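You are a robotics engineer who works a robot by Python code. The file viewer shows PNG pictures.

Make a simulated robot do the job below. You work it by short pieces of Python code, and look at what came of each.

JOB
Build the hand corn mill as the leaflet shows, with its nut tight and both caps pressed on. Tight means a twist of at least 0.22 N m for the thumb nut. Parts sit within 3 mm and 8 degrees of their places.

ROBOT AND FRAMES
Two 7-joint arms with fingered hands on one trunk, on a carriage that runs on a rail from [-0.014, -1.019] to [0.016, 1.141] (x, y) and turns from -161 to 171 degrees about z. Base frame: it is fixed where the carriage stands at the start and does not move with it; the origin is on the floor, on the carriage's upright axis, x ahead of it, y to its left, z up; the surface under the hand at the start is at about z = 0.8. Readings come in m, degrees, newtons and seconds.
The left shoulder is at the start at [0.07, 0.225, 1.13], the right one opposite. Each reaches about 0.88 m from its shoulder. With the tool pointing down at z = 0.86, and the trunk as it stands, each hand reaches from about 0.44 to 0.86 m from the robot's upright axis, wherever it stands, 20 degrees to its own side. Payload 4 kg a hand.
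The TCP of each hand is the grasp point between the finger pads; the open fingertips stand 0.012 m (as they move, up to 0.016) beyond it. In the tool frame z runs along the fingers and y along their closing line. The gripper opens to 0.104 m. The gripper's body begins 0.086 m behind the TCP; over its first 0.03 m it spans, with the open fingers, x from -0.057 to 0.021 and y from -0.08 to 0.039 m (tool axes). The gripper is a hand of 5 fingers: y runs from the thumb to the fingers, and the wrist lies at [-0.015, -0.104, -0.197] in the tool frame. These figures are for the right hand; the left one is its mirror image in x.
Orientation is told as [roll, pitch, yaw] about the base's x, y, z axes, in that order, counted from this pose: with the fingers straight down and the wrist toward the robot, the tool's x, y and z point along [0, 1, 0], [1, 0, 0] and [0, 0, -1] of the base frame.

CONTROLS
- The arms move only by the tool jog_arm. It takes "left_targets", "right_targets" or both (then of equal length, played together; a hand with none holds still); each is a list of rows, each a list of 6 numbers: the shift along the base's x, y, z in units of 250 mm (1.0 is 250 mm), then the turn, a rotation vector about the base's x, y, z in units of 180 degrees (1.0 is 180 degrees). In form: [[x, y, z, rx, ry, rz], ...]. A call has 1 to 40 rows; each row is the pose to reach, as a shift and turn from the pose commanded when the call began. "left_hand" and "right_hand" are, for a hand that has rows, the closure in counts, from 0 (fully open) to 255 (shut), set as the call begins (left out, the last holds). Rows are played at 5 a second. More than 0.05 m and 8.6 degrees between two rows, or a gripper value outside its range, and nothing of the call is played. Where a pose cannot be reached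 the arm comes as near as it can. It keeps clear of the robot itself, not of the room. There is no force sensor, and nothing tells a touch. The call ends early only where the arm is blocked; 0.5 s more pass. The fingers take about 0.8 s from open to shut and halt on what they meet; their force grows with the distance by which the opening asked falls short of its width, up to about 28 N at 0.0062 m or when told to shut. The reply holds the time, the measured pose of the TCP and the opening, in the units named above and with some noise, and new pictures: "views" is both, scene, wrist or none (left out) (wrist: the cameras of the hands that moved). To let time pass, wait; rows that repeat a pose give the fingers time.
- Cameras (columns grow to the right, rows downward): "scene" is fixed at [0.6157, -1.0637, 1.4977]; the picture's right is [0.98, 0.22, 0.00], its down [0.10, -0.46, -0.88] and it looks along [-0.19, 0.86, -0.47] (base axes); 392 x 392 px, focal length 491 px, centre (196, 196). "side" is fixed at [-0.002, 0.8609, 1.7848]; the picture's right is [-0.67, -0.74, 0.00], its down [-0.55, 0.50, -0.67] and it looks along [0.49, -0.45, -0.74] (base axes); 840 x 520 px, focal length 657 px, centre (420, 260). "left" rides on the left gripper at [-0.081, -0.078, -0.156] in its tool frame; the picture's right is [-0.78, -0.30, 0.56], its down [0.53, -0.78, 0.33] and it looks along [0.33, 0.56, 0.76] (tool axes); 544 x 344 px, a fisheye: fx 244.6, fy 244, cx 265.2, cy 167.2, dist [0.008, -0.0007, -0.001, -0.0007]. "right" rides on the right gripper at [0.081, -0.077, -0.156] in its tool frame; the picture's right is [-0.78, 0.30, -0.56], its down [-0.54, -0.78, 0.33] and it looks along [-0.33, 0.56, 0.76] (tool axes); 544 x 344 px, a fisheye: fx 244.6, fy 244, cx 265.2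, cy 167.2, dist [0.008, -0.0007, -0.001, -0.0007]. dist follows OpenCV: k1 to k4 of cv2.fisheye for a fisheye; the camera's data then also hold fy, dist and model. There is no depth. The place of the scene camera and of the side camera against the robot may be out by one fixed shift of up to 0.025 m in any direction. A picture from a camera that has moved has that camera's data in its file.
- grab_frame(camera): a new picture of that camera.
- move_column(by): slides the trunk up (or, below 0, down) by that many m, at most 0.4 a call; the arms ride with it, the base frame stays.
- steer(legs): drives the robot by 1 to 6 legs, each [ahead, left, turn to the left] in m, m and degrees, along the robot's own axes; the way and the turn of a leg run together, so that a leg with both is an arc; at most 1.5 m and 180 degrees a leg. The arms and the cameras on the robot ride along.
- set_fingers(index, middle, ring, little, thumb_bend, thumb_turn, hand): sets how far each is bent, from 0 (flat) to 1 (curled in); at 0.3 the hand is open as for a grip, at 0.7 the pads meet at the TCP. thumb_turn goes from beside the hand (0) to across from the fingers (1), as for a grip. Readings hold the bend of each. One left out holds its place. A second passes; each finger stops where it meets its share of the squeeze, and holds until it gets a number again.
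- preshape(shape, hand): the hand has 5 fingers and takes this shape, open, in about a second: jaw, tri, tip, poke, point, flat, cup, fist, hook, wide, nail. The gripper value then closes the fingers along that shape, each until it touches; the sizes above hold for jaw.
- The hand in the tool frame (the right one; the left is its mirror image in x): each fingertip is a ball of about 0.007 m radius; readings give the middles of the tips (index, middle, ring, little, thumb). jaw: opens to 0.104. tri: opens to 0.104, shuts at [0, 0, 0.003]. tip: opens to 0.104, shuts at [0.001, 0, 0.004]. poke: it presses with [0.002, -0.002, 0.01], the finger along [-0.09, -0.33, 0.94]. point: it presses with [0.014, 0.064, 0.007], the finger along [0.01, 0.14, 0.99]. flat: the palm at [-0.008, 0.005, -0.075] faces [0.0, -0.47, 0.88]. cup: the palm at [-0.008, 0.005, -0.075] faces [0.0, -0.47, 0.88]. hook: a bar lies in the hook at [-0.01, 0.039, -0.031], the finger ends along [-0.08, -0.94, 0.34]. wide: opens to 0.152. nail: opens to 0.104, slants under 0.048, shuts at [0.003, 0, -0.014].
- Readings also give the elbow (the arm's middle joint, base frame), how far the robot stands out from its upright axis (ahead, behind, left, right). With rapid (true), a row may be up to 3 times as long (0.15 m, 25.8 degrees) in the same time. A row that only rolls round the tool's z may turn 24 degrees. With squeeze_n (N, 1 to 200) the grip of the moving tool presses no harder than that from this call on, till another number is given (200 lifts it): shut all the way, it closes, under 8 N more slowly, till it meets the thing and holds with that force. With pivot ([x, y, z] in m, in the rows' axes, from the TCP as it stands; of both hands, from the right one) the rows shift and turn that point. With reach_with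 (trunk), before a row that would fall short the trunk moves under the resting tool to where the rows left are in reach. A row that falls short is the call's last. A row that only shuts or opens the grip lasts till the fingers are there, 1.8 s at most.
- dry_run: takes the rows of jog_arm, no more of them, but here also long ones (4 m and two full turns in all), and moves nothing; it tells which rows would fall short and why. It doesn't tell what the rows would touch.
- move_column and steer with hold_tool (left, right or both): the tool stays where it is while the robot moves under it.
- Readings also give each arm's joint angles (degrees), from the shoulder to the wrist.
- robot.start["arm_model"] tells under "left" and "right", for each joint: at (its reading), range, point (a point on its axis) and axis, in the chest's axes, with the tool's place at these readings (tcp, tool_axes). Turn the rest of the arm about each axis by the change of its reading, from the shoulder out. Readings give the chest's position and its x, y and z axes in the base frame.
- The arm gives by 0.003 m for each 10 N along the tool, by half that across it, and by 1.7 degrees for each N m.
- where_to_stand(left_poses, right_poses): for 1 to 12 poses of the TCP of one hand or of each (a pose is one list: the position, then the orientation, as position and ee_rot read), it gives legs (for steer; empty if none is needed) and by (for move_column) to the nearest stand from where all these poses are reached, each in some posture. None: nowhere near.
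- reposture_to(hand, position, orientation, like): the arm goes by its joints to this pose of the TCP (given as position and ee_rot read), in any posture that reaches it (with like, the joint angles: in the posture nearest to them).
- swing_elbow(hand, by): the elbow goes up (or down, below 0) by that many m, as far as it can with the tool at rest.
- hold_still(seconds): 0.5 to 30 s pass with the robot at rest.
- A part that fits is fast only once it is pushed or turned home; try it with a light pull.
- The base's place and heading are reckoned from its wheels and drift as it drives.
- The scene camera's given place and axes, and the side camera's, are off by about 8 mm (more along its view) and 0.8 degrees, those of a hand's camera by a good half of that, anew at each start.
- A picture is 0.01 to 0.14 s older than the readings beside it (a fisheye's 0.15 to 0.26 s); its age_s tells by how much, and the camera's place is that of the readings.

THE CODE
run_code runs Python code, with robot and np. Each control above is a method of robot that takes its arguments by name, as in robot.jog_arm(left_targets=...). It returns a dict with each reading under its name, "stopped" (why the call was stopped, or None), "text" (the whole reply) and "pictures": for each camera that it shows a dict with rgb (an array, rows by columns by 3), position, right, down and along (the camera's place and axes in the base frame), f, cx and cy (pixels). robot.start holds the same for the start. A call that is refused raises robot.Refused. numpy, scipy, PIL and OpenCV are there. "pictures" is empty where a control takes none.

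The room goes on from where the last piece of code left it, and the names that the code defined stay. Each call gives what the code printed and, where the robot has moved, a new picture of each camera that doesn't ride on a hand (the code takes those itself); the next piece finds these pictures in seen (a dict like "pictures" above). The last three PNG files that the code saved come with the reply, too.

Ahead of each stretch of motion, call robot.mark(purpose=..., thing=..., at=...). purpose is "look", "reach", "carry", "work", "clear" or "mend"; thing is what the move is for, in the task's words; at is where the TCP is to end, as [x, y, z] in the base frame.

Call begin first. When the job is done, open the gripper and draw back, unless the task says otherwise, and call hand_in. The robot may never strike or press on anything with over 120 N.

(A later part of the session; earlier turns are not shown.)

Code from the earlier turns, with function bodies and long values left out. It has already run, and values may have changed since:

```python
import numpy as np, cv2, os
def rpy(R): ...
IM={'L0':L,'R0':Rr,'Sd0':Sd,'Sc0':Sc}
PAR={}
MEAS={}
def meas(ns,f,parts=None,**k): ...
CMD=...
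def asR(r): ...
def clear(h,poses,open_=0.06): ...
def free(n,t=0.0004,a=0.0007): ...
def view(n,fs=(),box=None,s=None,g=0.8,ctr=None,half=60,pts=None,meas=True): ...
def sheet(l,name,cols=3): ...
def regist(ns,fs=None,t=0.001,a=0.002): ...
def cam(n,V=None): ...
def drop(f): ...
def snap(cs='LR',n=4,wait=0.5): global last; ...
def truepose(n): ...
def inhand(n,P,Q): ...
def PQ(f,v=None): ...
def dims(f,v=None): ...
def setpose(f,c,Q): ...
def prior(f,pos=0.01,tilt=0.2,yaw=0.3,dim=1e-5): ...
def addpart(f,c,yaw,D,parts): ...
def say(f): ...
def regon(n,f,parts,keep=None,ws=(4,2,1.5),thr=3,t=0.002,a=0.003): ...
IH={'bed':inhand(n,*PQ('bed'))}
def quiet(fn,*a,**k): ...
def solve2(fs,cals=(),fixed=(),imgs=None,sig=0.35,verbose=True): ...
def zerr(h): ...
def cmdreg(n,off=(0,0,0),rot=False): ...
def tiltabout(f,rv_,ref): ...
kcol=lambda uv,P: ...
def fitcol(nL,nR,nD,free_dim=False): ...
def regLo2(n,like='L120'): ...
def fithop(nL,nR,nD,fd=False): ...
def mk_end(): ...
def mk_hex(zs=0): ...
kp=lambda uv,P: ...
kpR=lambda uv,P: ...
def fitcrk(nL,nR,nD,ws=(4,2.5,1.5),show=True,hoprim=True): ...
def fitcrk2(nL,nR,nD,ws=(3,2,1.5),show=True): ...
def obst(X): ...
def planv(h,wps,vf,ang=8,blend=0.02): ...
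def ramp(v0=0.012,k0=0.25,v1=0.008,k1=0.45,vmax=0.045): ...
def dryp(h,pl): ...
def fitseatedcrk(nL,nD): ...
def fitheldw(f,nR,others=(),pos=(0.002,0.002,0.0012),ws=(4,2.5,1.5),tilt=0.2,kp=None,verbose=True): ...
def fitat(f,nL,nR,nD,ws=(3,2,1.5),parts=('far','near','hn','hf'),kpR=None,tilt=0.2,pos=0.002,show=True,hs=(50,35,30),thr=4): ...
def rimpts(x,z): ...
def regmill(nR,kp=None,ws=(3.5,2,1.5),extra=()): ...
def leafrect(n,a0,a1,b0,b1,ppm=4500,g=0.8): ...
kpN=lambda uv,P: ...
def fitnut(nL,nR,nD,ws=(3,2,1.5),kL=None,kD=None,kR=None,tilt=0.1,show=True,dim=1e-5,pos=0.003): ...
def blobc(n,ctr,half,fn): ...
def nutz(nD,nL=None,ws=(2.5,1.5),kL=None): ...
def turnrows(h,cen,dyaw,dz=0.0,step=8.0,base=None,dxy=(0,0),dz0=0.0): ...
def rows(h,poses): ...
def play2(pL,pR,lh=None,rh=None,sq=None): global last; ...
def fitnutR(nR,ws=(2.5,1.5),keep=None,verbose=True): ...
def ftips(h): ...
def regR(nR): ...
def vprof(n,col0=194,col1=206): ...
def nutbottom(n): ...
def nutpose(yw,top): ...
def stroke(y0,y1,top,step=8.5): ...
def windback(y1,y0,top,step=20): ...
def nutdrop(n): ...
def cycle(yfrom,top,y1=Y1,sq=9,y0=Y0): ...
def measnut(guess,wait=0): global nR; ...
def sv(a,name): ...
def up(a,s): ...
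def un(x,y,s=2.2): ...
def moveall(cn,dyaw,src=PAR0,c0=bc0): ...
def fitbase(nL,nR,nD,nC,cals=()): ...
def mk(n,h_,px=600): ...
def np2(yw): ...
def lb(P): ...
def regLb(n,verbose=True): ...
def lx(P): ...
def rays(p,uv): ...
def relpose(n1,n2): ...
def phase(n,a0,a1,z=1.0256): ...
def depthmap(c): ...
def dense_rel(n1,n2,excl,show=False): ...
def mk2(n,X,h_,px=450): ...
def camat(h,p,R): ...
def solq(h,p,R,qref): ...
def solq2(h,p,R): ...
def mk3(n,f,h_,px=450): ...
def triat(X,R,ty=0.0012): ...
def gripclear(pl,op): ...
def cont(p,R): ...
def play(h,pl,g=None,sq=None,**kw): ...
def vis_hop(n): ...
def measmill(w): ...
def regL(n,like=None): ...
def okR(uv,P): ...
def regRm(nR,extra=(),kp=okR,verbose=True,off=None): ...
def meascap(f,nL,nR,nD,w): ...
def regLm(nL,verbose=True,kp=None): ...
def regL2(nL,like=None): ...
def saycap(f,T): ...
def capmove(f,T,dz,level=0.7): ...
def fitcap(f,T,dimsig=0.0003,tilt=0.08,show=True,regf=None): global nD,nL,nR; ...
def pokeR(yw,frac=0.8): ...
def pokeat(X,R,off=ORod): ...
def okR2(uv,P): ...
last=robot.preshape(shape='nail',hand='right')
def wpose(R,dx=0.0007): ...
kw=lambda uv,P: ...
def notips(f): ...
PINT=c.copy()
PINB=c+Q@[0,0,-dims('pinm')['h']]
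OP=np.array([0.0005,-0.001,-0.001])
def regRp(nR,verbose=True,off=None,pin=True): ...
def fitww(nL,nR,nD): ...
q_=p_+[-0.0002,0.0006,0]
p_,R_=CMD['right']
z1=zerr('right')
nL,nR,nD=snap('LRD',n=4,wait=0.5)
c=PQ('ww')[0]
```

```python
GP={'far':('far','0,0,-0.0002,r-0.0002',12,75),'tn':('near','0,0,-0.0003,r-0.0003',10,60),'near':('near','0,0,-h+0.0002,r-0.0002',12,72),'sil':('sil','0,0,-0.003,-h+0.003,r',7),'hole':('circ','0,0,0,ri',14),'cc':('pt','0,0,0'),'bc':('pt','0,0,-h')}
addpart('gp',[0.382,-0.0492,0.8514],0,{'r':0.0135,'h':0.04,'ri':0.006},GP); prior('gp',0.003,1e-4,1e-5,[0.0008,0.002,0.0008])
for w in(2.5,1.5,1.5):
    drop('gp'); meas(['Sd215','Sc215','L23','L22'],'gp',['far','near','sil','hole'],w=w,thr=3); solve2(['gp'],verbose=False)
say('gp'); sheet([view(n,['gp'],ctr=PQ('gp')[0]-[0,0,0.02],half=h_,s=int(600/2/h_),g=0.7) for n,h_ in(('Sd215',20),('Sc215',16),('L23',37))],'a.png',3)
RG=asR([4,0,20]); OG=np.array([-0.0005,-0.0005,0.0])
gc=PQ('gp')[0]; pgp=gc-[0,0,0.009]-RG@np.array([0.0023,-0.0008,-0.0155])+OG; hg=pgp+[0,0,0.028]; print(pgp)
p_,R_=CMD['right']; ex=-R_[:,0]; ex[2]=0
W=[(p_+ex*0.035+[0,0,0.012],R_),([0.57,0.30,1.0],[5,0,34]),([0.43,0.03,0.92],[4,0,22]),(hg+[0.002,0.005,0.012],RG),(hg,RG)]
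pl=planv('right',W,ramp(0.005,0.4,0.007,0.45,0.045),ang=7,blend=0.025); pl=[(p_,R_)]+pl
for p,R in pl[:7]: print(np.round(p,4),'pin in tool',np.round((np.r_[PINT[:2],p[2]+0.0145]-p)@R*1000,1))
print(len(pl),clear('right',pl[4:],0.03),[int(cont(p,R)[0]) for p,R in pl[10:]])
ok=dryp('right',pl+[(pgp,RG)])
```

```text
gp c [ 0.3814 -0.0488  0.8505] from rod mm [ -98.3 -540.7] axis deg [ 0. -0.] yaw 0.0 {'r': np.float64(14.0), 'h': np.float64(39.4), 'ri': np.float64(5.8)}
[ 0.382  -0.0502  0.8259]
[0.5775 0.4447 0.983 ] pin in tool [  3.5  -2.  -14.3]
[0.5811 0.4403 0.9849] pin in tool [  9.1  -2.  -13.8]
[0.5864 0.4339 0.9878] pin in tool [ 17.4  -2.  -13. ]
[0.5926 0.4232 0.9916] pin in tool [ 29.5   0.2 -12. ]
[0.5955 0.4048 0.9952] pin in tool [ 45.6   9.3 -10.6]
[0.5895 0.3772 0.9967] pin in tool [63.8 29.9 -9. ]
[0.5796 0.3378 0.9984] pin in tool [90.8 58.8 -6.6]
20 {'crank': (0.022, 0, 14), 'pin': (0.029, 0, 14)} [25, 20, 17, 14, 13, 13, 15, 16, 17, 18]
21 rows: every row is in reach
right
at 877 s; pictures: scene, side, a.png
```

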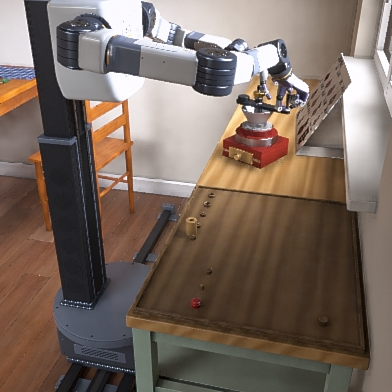

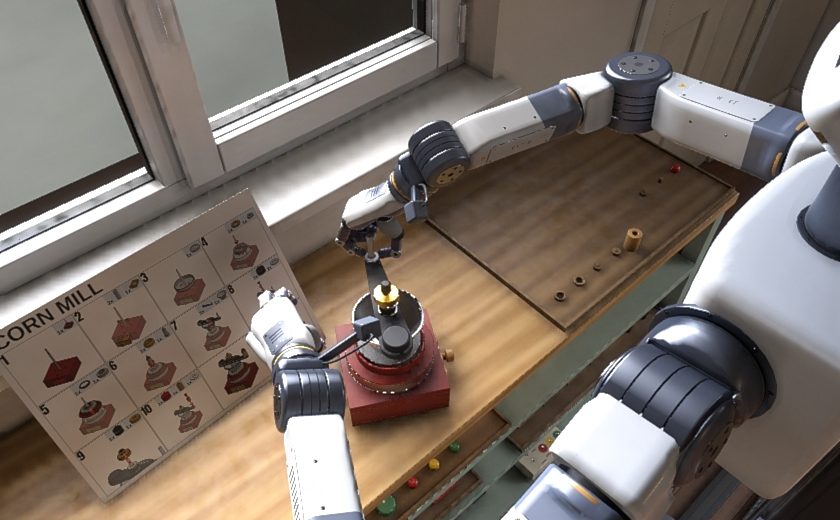

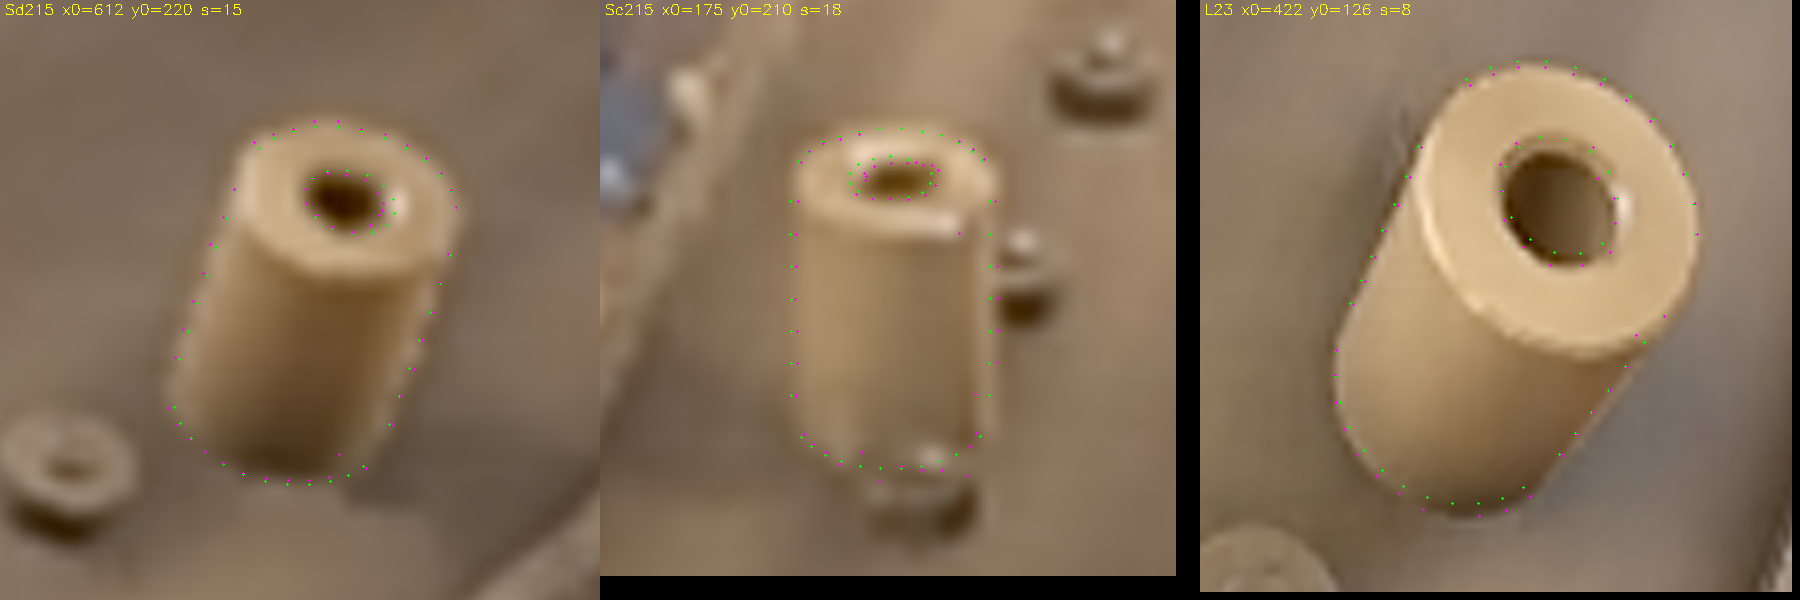

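```python
robot.mark(purpose='clear',thing='white washer',at=[float(x) for x in pl[4][0]])
r=play('right',pl[:1],g=145,sq=200)
robot.mark(purpose='reach',thing='wooden grip',at=[float(x) for x in pgp])
r=play('right',pl[1:])
nL,nR,nD,nCc=snap('LRDC',n=6,wait=0.5); regL2(nL); cmdreg(nR,OG)
regon(nR,'gp',['far','near','sil','hole'],ws=(4,2.5,1.5),t=0.0015,a=0.0015,keep=lambda uv,P: uv[0]<285 and 178<uv[1]<236)
print('grip top in tool',np.round(inhand(nR,*PQ('gp'))[0]*1000,1),ftips('right'))
PAR['ww'][:6]=np.r_[PINB+[0,0,0.0026],0,0,0]; drop('ww')
sheet([view(nR,['gp'],ctr=PQ('gp')[0],half=60,s=7,g=0.8),view(nL,['ww','pinm'],ctr=PINB+[0,0,0.02],half=42,s=10,g=0.9,meas=False)],'a.png',2)
```

```text
t 878.4 right pos [0.5775, 0.4448, 0.9824] err mm [ 0.   0.1 -0.6] rot [5.1, 0.0, 40.4] open 0.0438 q [83.0, 4.7, -90.6, 78.3, -116.0, 54.9, -138.2]
t 882.6 right pos [0.381, -0.0491, 0.8538] err mm [-1.   1.1 -0.1] rot [4.4, -0.1, 20.6] open 0.0433 q [60.4, 90.8, -100.9, 125.9, -141.8, 23.7, -135.8]
L218 tcp from cam [0.5367 0.6026 0.9919] [-27.75 -23.57   3.71] minus cmd mm [ 1.4 -1.2 -1.8]
R218 tcp from cam [ 0.3815 -0.0487  0.8526] [ 4.47 -0.17 20.45] minus cmd mm [-0.5  1.4 -1.3]
L218 moved [ 0.07  0.21  0.23  0.8   0.84 -0.26] 5
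reg R218 [-1.3 -0.6  0.4  0.2  0.1 -0.1] cmd-true [ 1.8 -0.8  1. ] [ 4.48 -0.16 20.44]
grip top in tool [-0.1  1.3  2.4] [[1.4, 28.3, -14.1], [-9.3, -3.5, -48.8], [-0.4, -30.2, -13.5]]
at 883 s; pictures: scene, side, a.png
```

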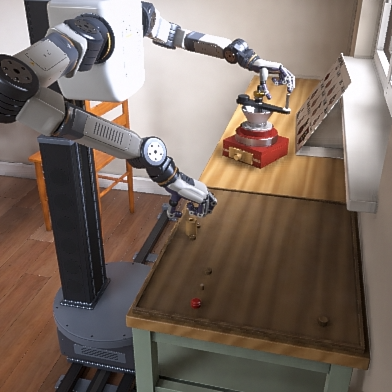

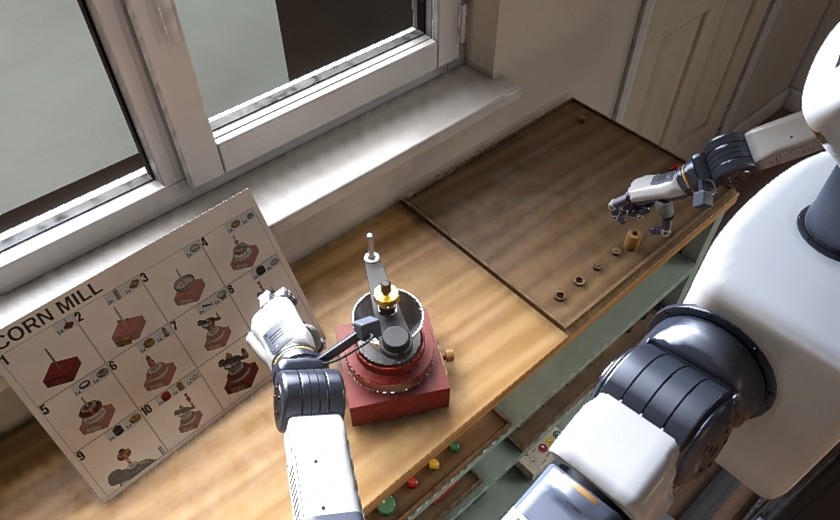

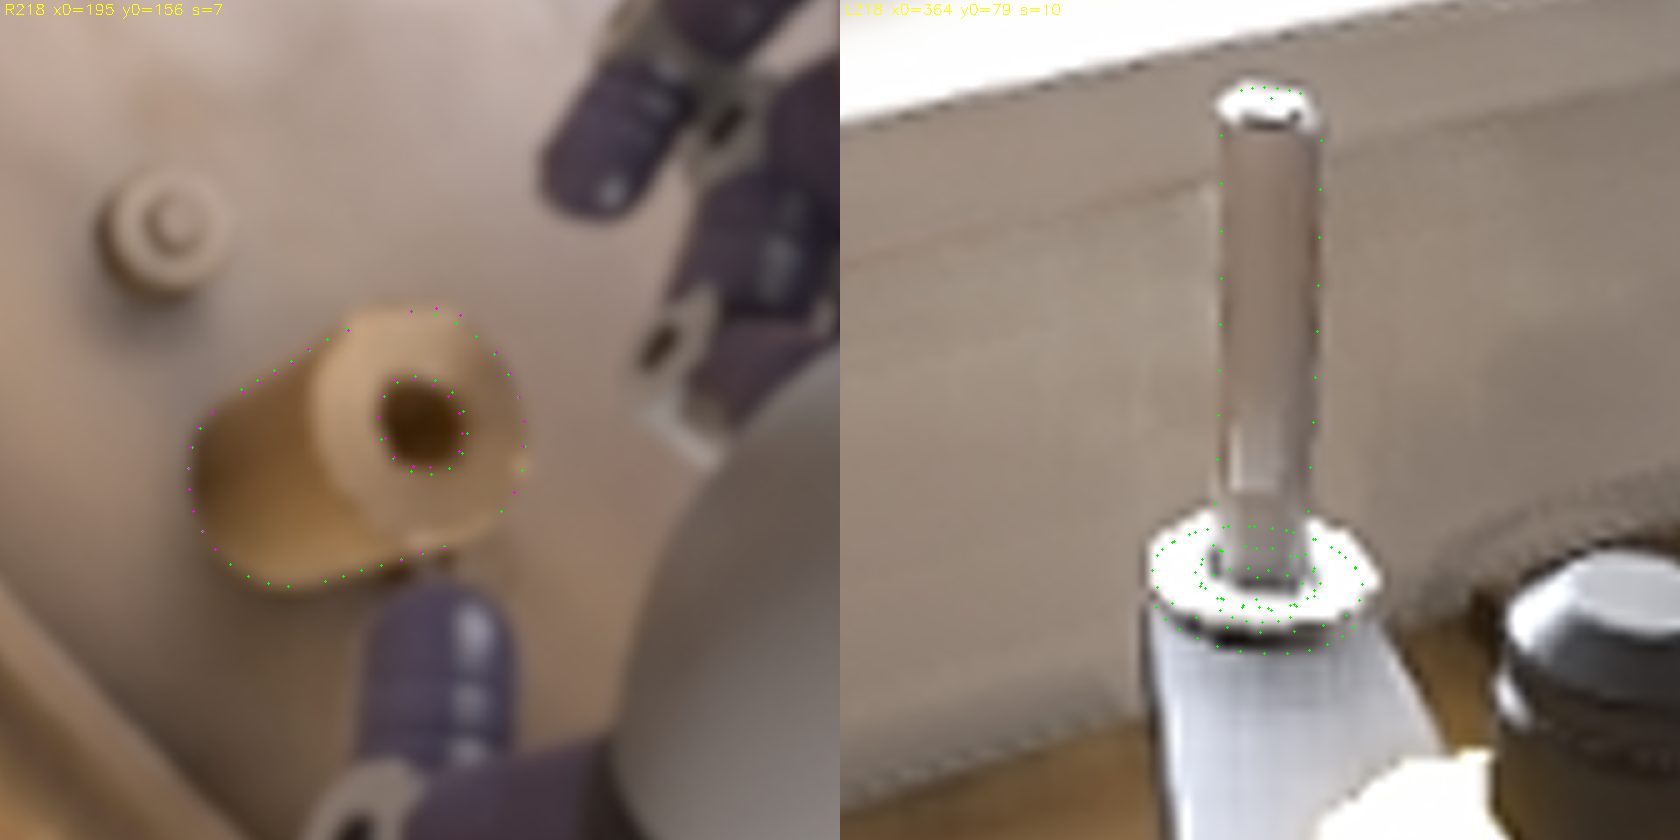

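```python
p_,R_=CMD['right']; p,R=truepose(nR); want=PQ('gp')[0]-[0,0,0.009]-R@np.array([0.0023,-0.001,-0.0155]); d=want-p; print(np.round(d*1000,1))
pz=p_+d
r=play('right',[(pz+[0,0,dz],R_) for dz in(0.021,0.013,0.006,0.0015,0.0)])
r=play('right',[(pz,R_)],g=255,sq=9); print(ftips('right'))
nR,nD,nCc=snap('RDC',n=4,wait=0.5); cmdreg(nR,[0.0018,-0.0008,0.001]); print(ftips('right'),last['right_opening'])
sheet([view(nR,['gp'],ctr=PQ('gp')[0],half=60,s=7,g=0.8,meas=False),view(nD,['gp'],ctr=PQ('gp')[0]-[0,0,0.015],half=25,s=16,g=0.8,meas=False),view(nCc,['gp'],ctr=PQ('gp')[0]-[0,0,0.015],half=20,s=20,g=0.8,meas=False)],'a.png',2)
```

```text
[  2.5  -0.1 -27. ]
t 884.4 right pos [0.3847, -0.0503, 0.826] err mm [ 0.1 -0.  -0.9] rot [4.5, -0.2, 20.5] open 0.0433 q [57.8, 87.6, -102.1, 122.2, -149.5, 21.4, -129.1]
t 886.3 right pos [0.3845, -0.0504, 0.8262] err mm [-0.1 -0.1 -0.7] rot [4.4, -0.2, 20.5] open 0.0206 q [57.8, 87.6, -102.1, 122.2, -149.4, 21.4, -129.2]
[[3.2, 10.9, -12.7], [-8.0, -3.9, -50.0], [2.2, -24.9, -15.2]]
R219 tcp from cam [ 0.3842 -0.0506  0.827 ] [ 4.47 -0.33 20.42] minus cmd mm [-0.4 -0.4  0.1]
[[4.3, 11.6, -13.6], [-8.4, -4.7, -54.4], [1.2, -26.6, -13.1]] 0.0197
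at 887 s; pictures: scene, side, a.png
```

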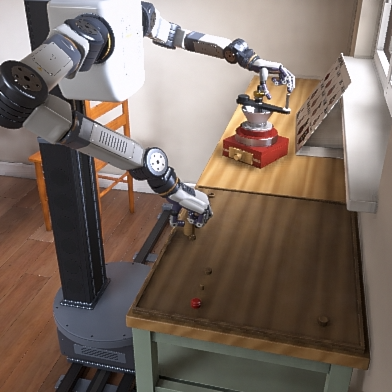

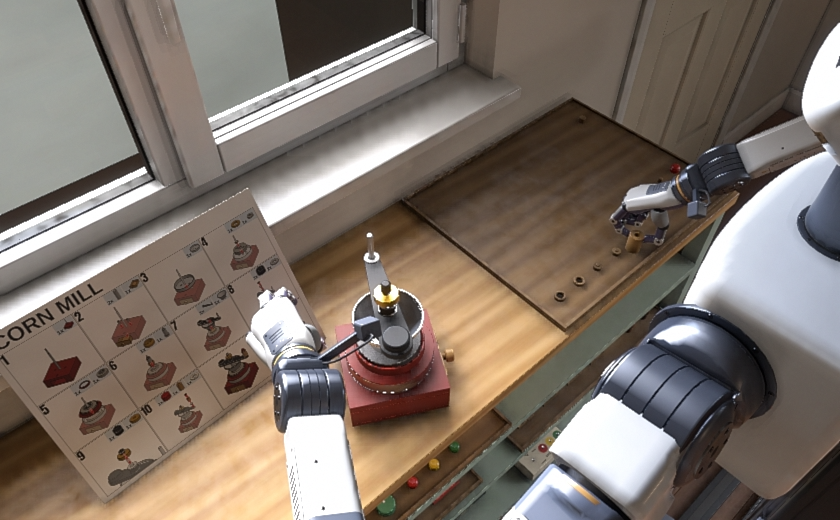

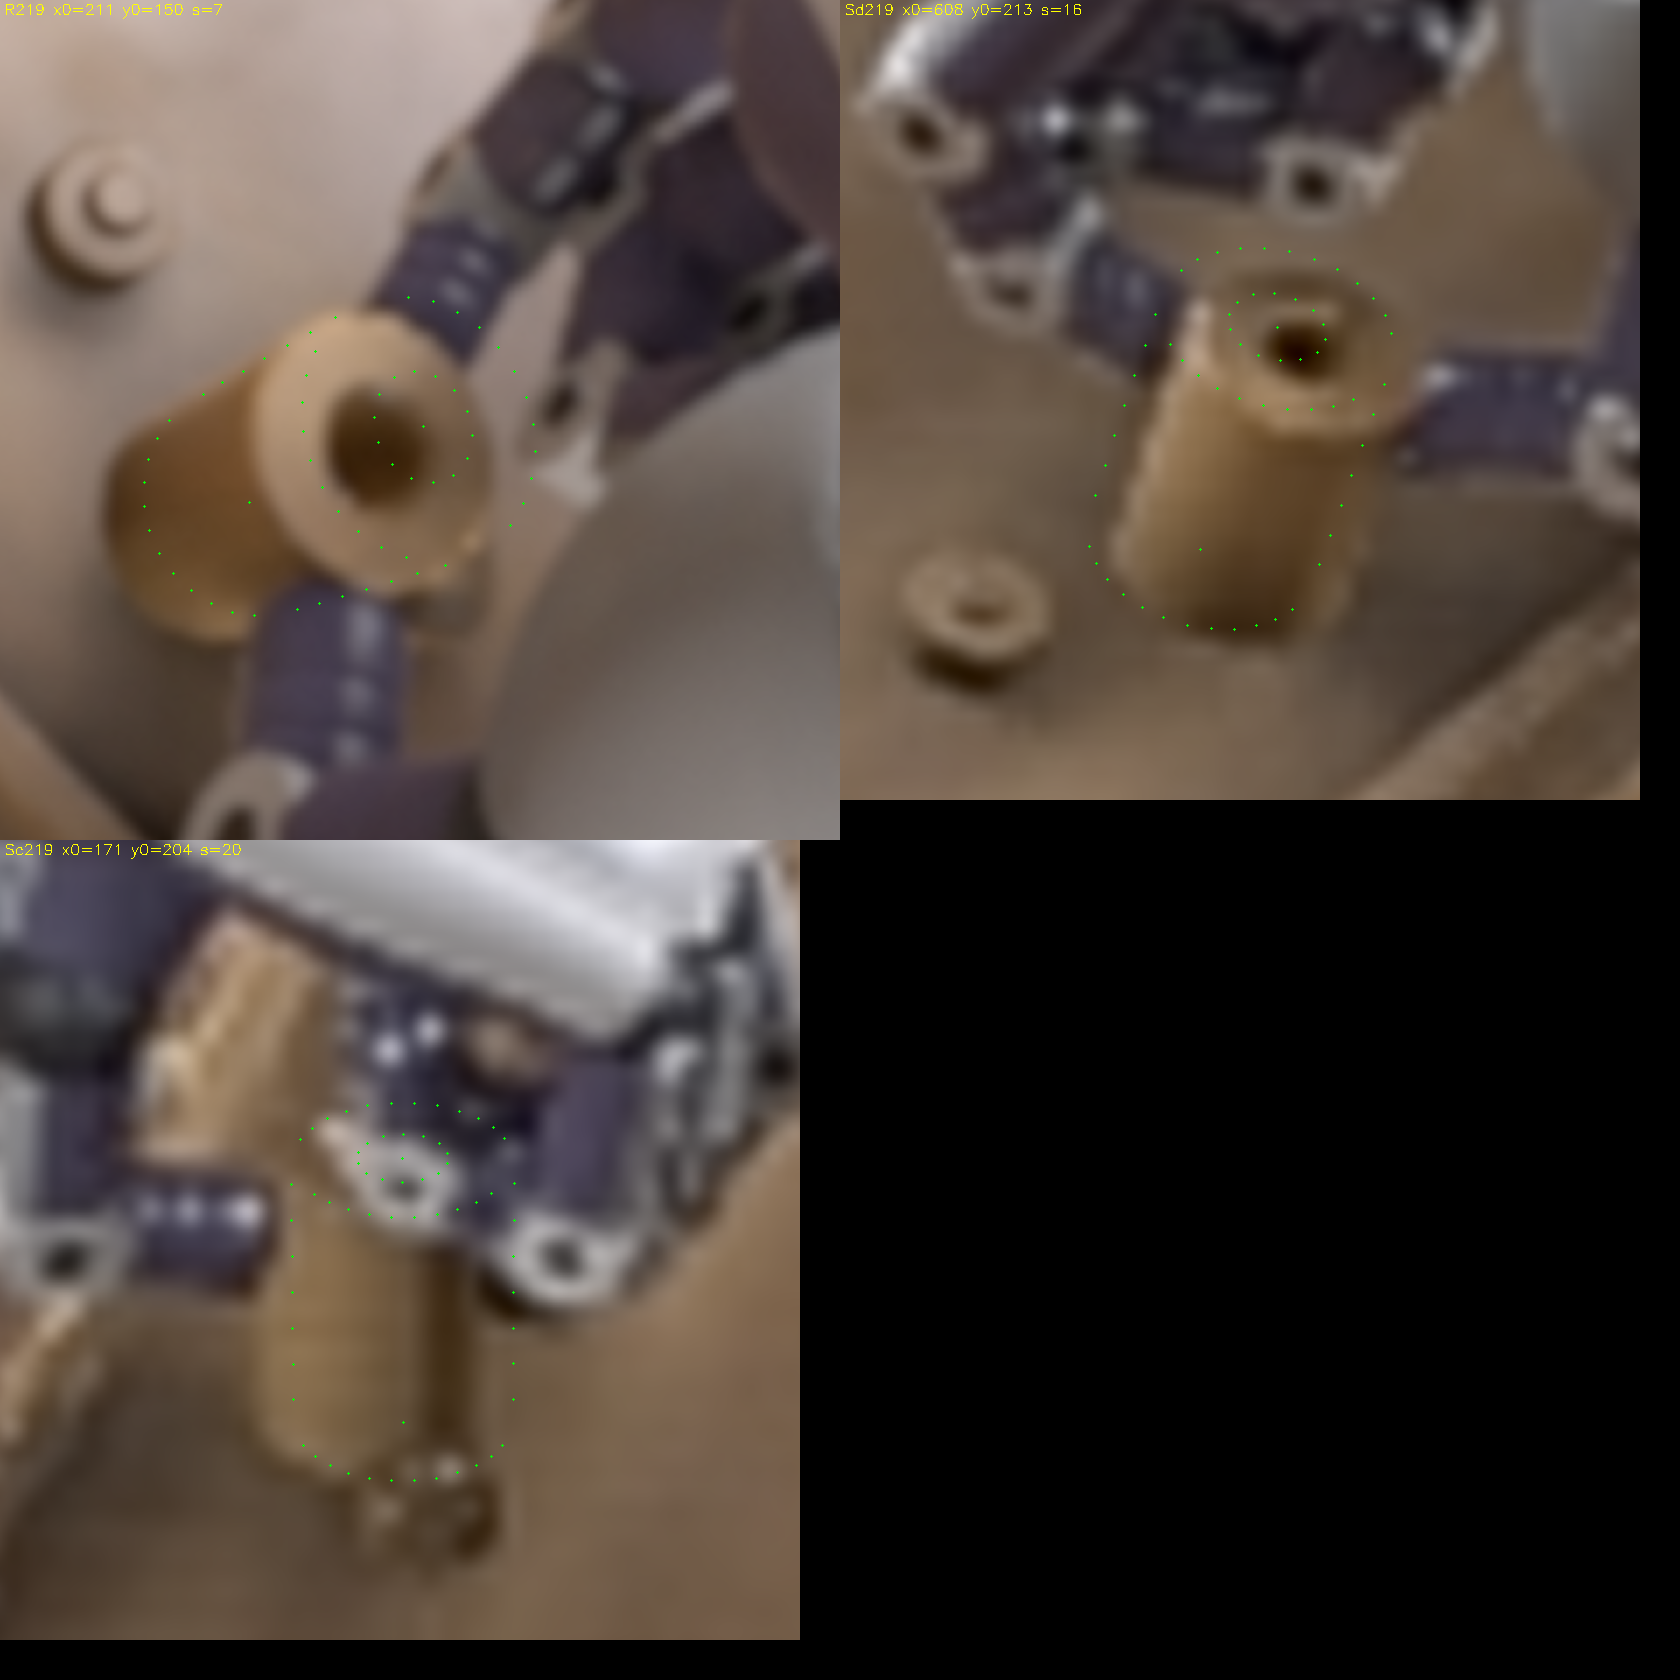

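```python
p_,R_=CMD['right']; robot.mark(purpose='carry',thing='wooden grip',at=[float(PINT[0]),float(PINT[1]),1.01])
r=play('right',[(p_+[dx,0,dz],R_) for dx,dz in((0,0.004),(0,0.011),(0.001,0.019),(0.002,0.026))]); print(ftips('right'))
nR,nD,nCc=snap('RDC',n=6,wait=0.5); cmdreg(nR,[0.0015,-0.0008,0.0005]); free(nR,0.0015,0.002)
PAR['gp'][:3]+=np.array([-0.005,-0.0005,0.026])+[0.002,0,0]; prior('gp',0.004,0.1,1e-5,[0.0003,0.0005,0.0003])
def notipsg(f='gp'):
    c,Q=PQ(f); ya=CMD['right'][1][:,1]; return lambda uv,P: abs((P-c)@ya)<0.7*dims(f)['r'] or (P-c)@Q[:,2]<-0.024
for w in(4,2.5,1.5):
    drop('gp'); meas([nR],'gp',['far','near','sil','hole','tn'],w=w,thr=3,keep=notipsg()); meas([nD],'gp',['near','sil','hole'],w=min(w,2),thr=3,keep=notipsg()); meas([nCc],'gp',['near','sil'],w=min(w,2),thr=3,keep=lambda uv,P:(P-PQ('gp')[0])[2]<-0.02)
    solve2(['gp'],[nR],verbose=(w==1.5))
say('gp'); IH['gp']=inhand(nR,*PQ('gp')); print('in hand',np.round(IH['gp'][0]*1000,1),'axis',np.round(np.degrees(IH['gp'][1][:2,2]),1))
sheet([view(nR,['gp'],ctr=PQ('gp')[0],half=60,s=7,g=0.8),view(nD,['gp'],ctr=PQ('gp')[0]-[0,0,0.015],half=25,s=16,g=0.8),view(nCc,['gp'],ctr=PQ('gp')[0]-[0,0,0.015],half=20,s=20,g=0.8)],'a.png',3)
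```

```text
t 888.0 right pos [0.3872, -0.049, 0.8529] err mm [0.6 1.3 0. ] rot [4.5, -0.2, 20.4] open 0.0193 q [59.9, 90.1, -99.9, 125.1, -140.7, 24.0, -136.5]
[[3.4, 11.8, -13.1], [-8.5, -2.5, -55.4], [1.2, -26.6, -13.1]]
R220 tcp from cam [ 0.3869 -0.0507  0.8527] [ 4.4  -0.24 20.43] minus cmd mm [ 0.4 -0.4 -0.1]
calR220 [-0.8  0.4  0.1  0.4 -0.1  0. ] +- [0.6 0.6 1.1 1.9 1.9 2. ]
gp [379.9 -47.8 875.5 -11.    7.6  -0. ] +- [0.3 0.4 0.5 5.2 7.3 0. ]
{('R220', 'gp'): (42, 0.22), ('Sd220', 'gp'): (32, 0.24), ('Sc220', 'gp'): (15, 0.23)}
gp c [ 0.3799 -0.0478  0.8755] from rod mm [ -99.7 -539.7] axis deg [0.4 0.6] yaw -0.0 {'r': np.float64(13.8), 'h': np.float64(39.8), 'ri': np.float64(5.6)}
in hand [  6.2  -4.9 -22.3] axis [4.9 0.9]
at 889 s; pictures: scene, side, a.png
```

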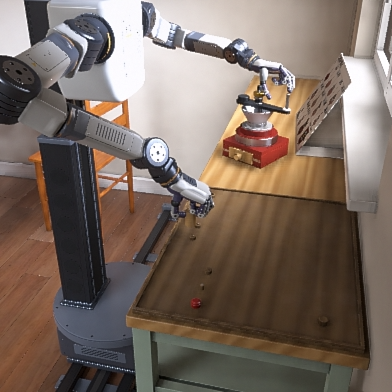

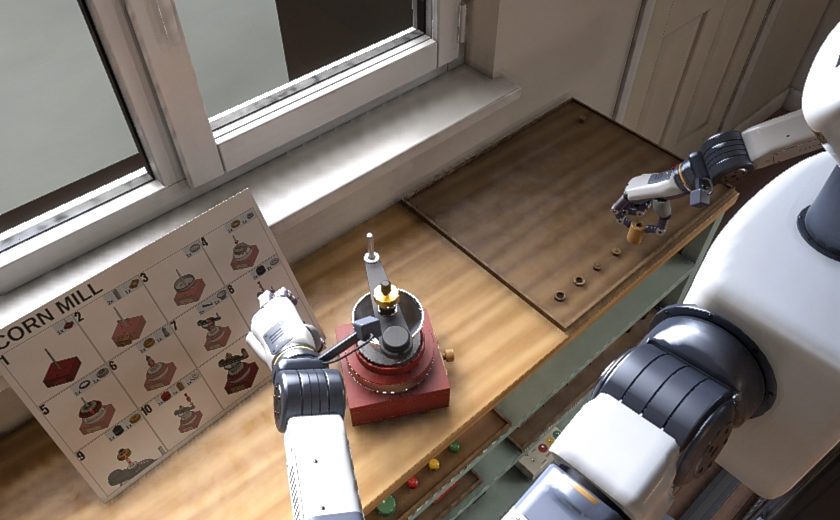

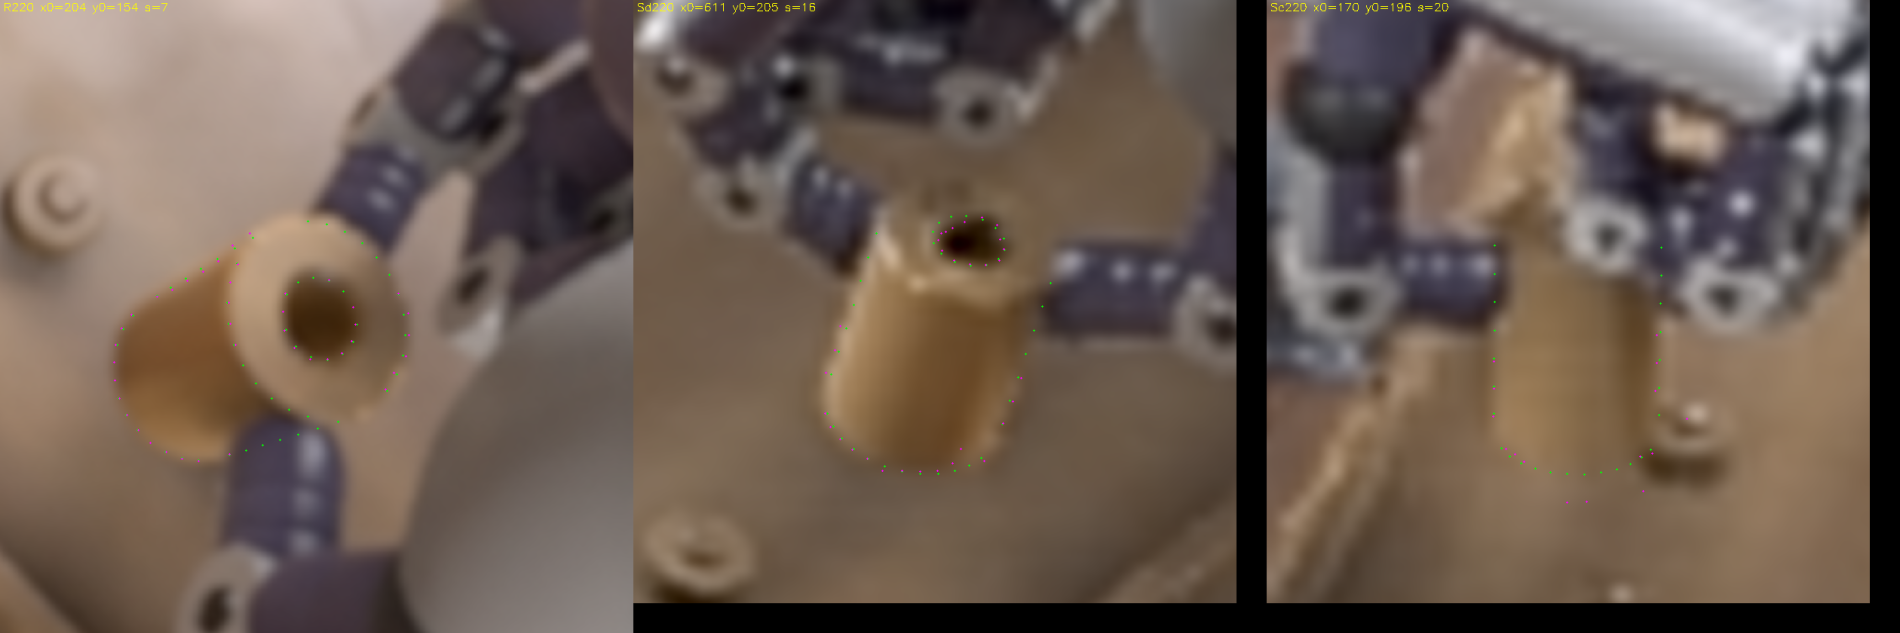

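```python
RPg=asR([4.3,0,40]); OP=np.array([-0.0008,0.0002,0.0003]); hg_=0.0398
hv=PINT+[0,0,0.010+hg_]-RPg@IH['gp'][0]+OP; print(hv)
p_,R_=CMD['right']
W=[(p_+[0.03,0.04,0.06],[4,0,22]),([0.53,0.22,1.05],[4,0,32]),([0.575,0.39,1.092],RPg),(hv+[0,-0.006,0.009],RPg),(hv,RPg)]
pl=planv('right',W,ramp(0.01,0.3,0.006,0.4,0.04),ang=7,blend=0.03)
for p,R in pl[-8:]: print(np.round(p,4),'bottom-pin',np.round((p+R@(IH['gp'][0]+[0,0,hg_])-PINT)*1000))
ok=dryp('right',pl+[(hv-[0,0,0.06],RPg)])
if ok:
    robot.mark(purpose='carry',thing='wooden grip',at=[float(x) for x in hv-[0,0,0.06]])
    r=play('right',pl); print(ftips('right'))
    nL,nR,nD,nCc=snap('LRDC',n=6,wait=0.5); regL2(nL); regRp(nR,pin=1.02)
    p,R=truepose(nR); setpose('gp',p+R@IH['gp'][0],R@IH['gp'][1]); drop('gp')
    sheet([view(nL,['gp','pinm'],ctr=PINT+[0,0,0.015],half=50,s=8,meas=False,g=0.7),view(nR,['gp','pinm','nt'],box=(80,130,330,344),s=4,meas=False,g=0.7),view(nD,['gp','pinm'],ctr=PINT+[0,0,0.02],half=25,s=16,meas=False,g=0.7),view(nCc,['gp','pinm'],ctr=PINT+[0,0,0.01],half=16,s=25,meas=False,g=0.7)],'a.png',2)
```

```text
[0.5804 0.445  1.0721]
[0.5463 0.2816 1.0652] bottom-pin [ -36. -160.    4.]
[0.5562 0.3191 1.0745] bottom-pin [ -27. -123.   13.]
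[0.5662 0.3566 1.0837] bottom-pin [-17. -86.  22.]
[0.574  0.391  1.0886] bottom-pin [ -9. -52.  27.]
[0.5777 0.4148 1.0862] bottom-pin [ -5. -28.  25.]
[0.5793 0.4304 1.0817] bottom-pin [ -4. -12.  20.]
[0.5803 0.4405 1.0778] bottom-pin [-3. -2. 16.]
[0.5804 0.445  1.0721] bottom-pin [-3.  2. 10.]
21 rows: every row is in reach
right 
t 892.9 right pos [0.5816, 0.4442, 1.0723] err mm [ 1.2 -0.8  0.2] rot [4.5, 0.0, 40.2] open 0.0202 q [90.8, 4.5, -85.8, 78.5, -109.0, 61.7, -140.4]
[[3.4, 11.8, -13.1], [-8.2, -3.0, -56.3], [1.7, -26.2, -15.0]]
L221 tcp from cam [0.5366 0.6027 0.9917] [-27.75 -23.56   3.71] minus cmd mm [ 1.2 -1.1 -1.9]
R221 tcp from cam [0.5816 0.4451 1.0729] [ 4.44 -0.13 40.25] minus cmd mm [1.3 0.1 0.9]
L221 moved [ 0.1   0.2   0.25  0.99  1.19 -0.57] 4
R221 cmd-true [-1.8  0.  -0.1] [ 4.23  0.28 39.83]
at 893 s; pictures: scene, side, a.png
```

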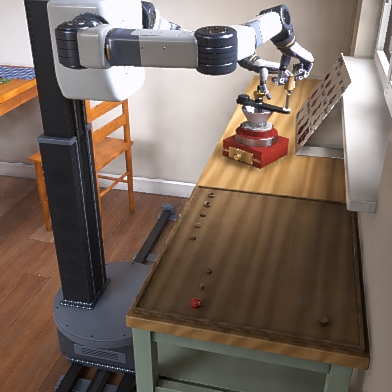

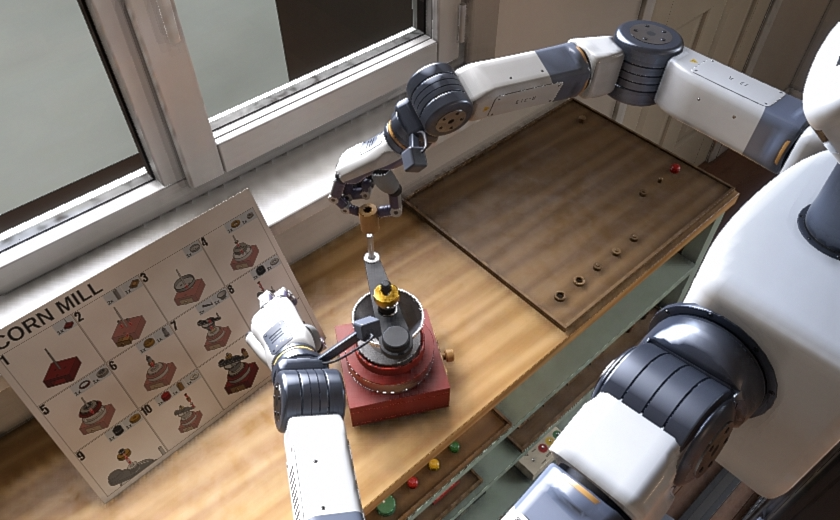

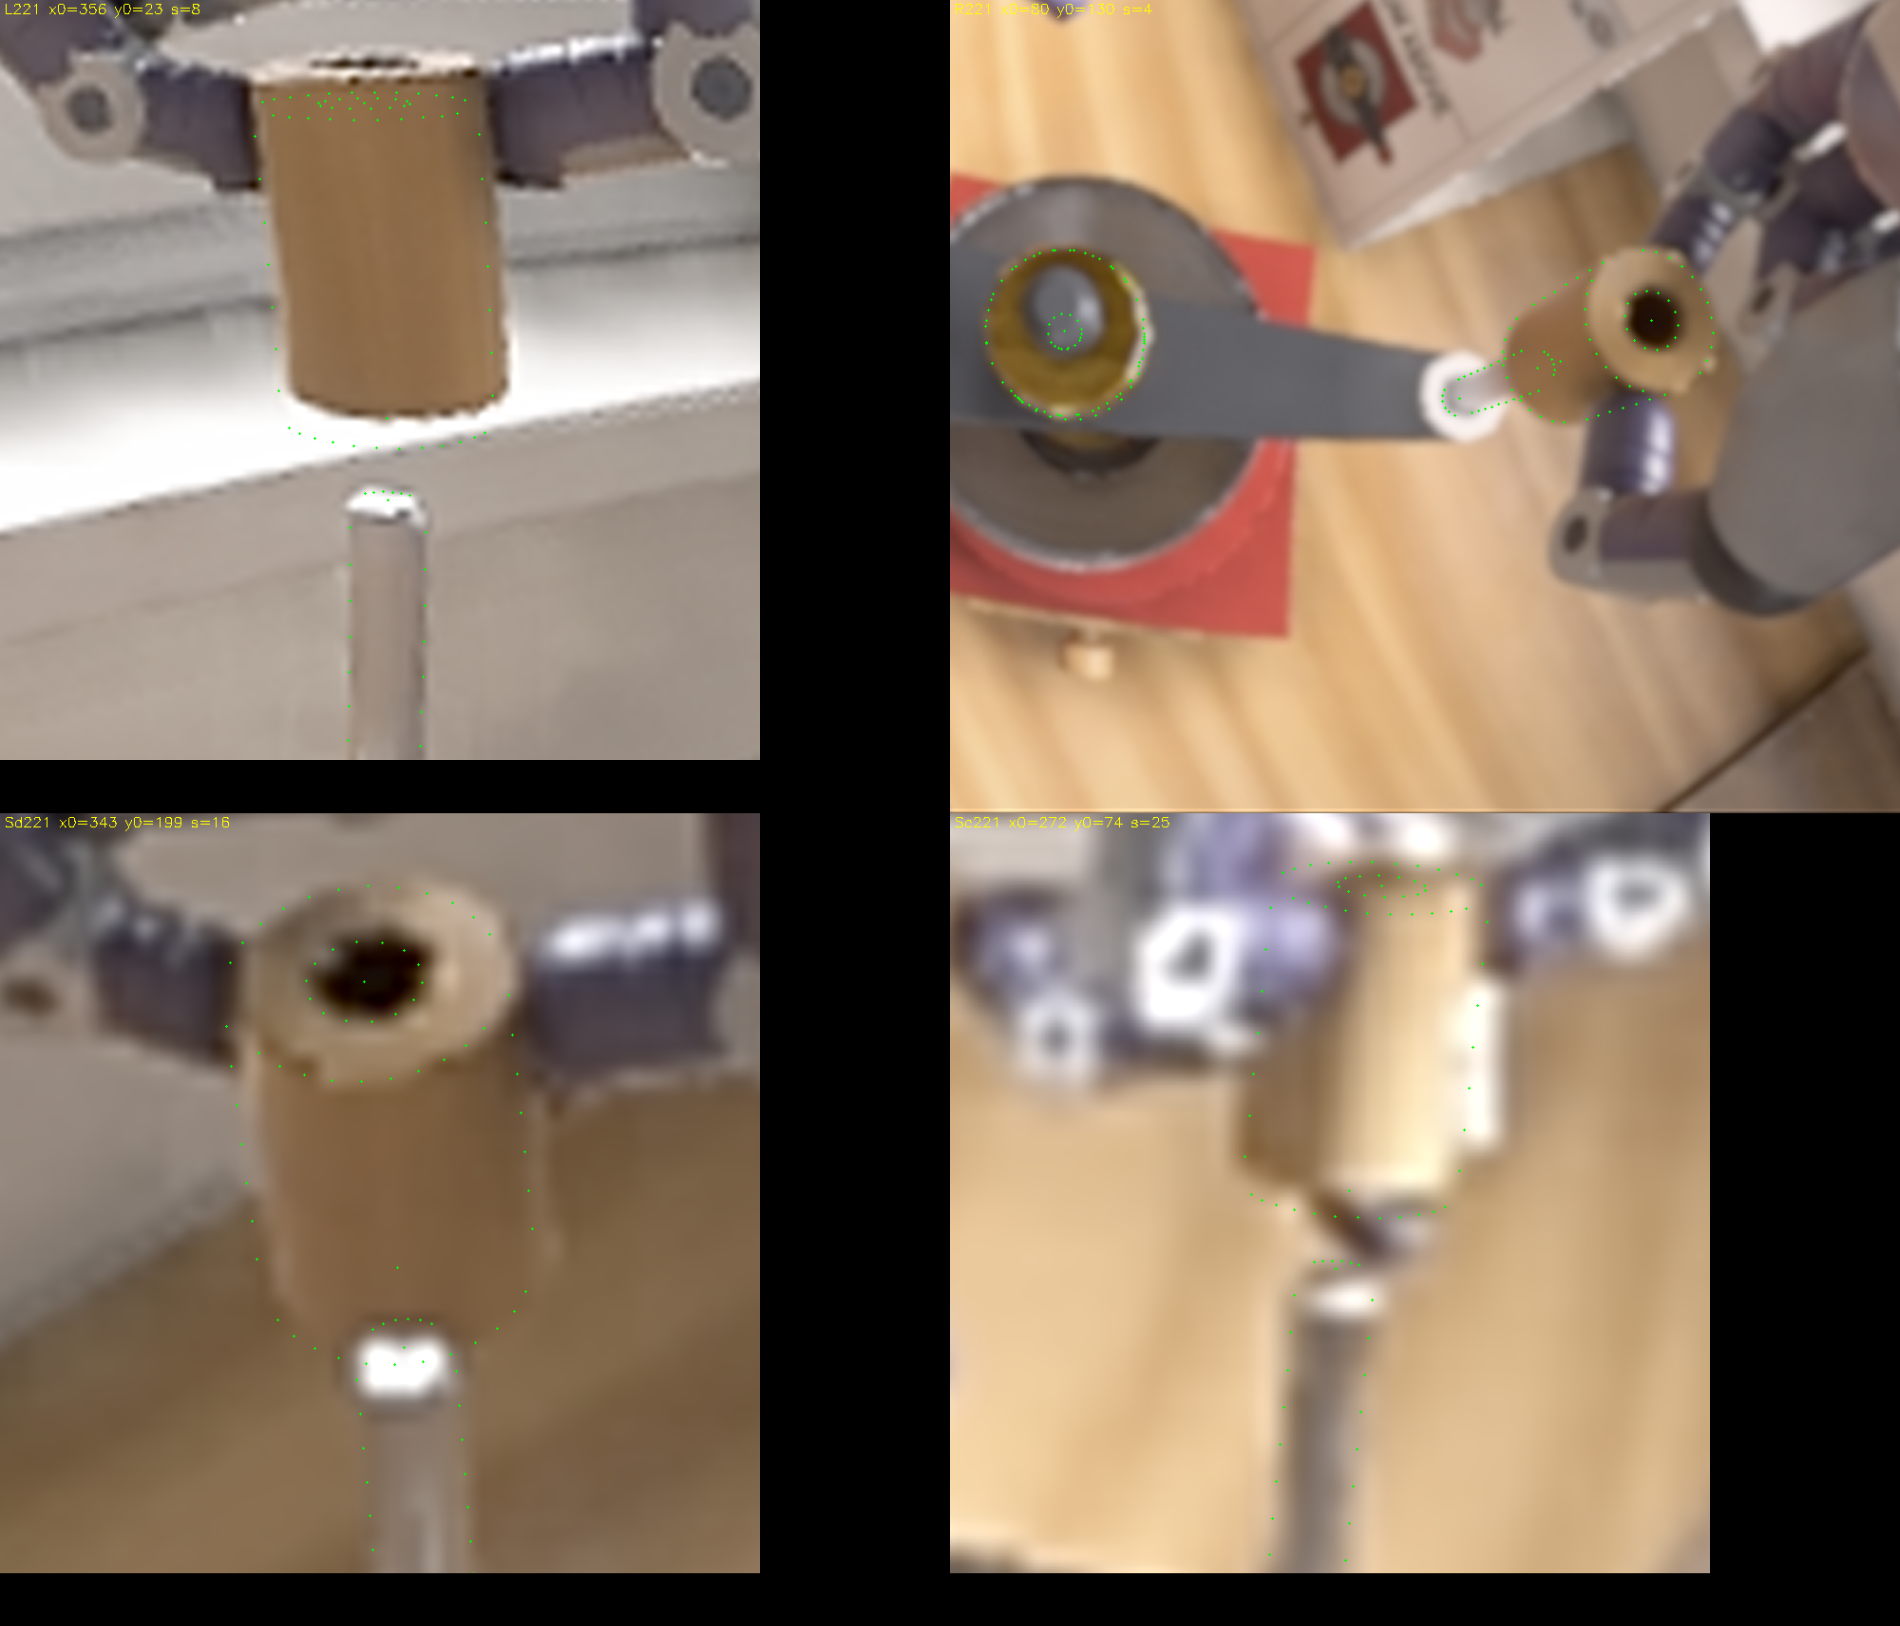

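```python
c=PQ('gp')[0]; d=cam(nR)['position']-c; d/=np.linalg.norm(d); PAR['gp'][:3]+=d*0.005
def fitgp(nL,nR,nD,dimsig=[0.0004,0.001,0.0003],ws=(3,2,1.5)):
    prior('gp',0.003,0.1,1e-5,dimsig)
    for w in ws:
        drop('gp'); meas([nR],'gp',['far','near','sil','hole','tn'],w=w,thr=3,keep=notipsg()); meas([nD],'gp',['hole','far'],w=min(w,1.5),thr=3,keep=notipsg()); meas([nL],'gp',['near','sil','tn'],w=w,thr=3)
        solve2(['gp'],[nR],fixed=['nt','pinm','base'],imgs=[nL,nR,nD],verbose=(w==ws[-1]))
    b=saycap('gp',PINT); IH['gp']=inhand(nR,*PQ('gp')); print('in hand',np.round(IH['gp'][0]*1000,1),'cmd-true',np.round((IM[nR]['cmd'][0]-truepose(nR)[0])*1000,1))
    sheet([view(nL,['gp','pinm'],ctr=b+[0,0,0.012],half=40,s=10,g=0.8),view(nR,['gp','pinm'],ctr=b+[0,0,0.02],half=50,s=8,g=0.8),view(nD,['gp','pinm'],ctr=b+[0,0,0.015],half=22,s=18,g=0.8)],'a.png',2)
fitgp(nL,nR,nD)
```

```text
calR221 [  0.4   3.1  -2.  -11.1   0.3  -5.2] +- [0.3 0.3 0.3 1.4 1.4 1.4]
gp [ 572.1  446.7 1100.2  -46.     1.1  338.6] +- [0.3 0.2 0.2 4.1 4.9 0. ]
{('R221', 'nt'): (20, 0.24), ('R221', 'pinm'): (16, 0.5), ('R221', 'base'): (9, 0.1), ('R221', 'gp'): (39, 0.14), ('Sd221', 'gp'): (21, 0.38), ('L221', 'gp'): (35, 0.29)}
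gp c [0.5721 0.4467 1.1002] from rod mm [ 92.4 -45.3] axis deg [0.1 2.6] yaw 19.4 {'r': np.float64(13.3), 'h': np.float64(40.6), 'ri': np.float64(5.9)}
bottom - tip mm [-2.5 -0.3 14.9]
in hand [  9.   -7.2 -28.6] cmd-true [-1.6 -0.8  1.1]
at 893 s; pictures: a.png
```

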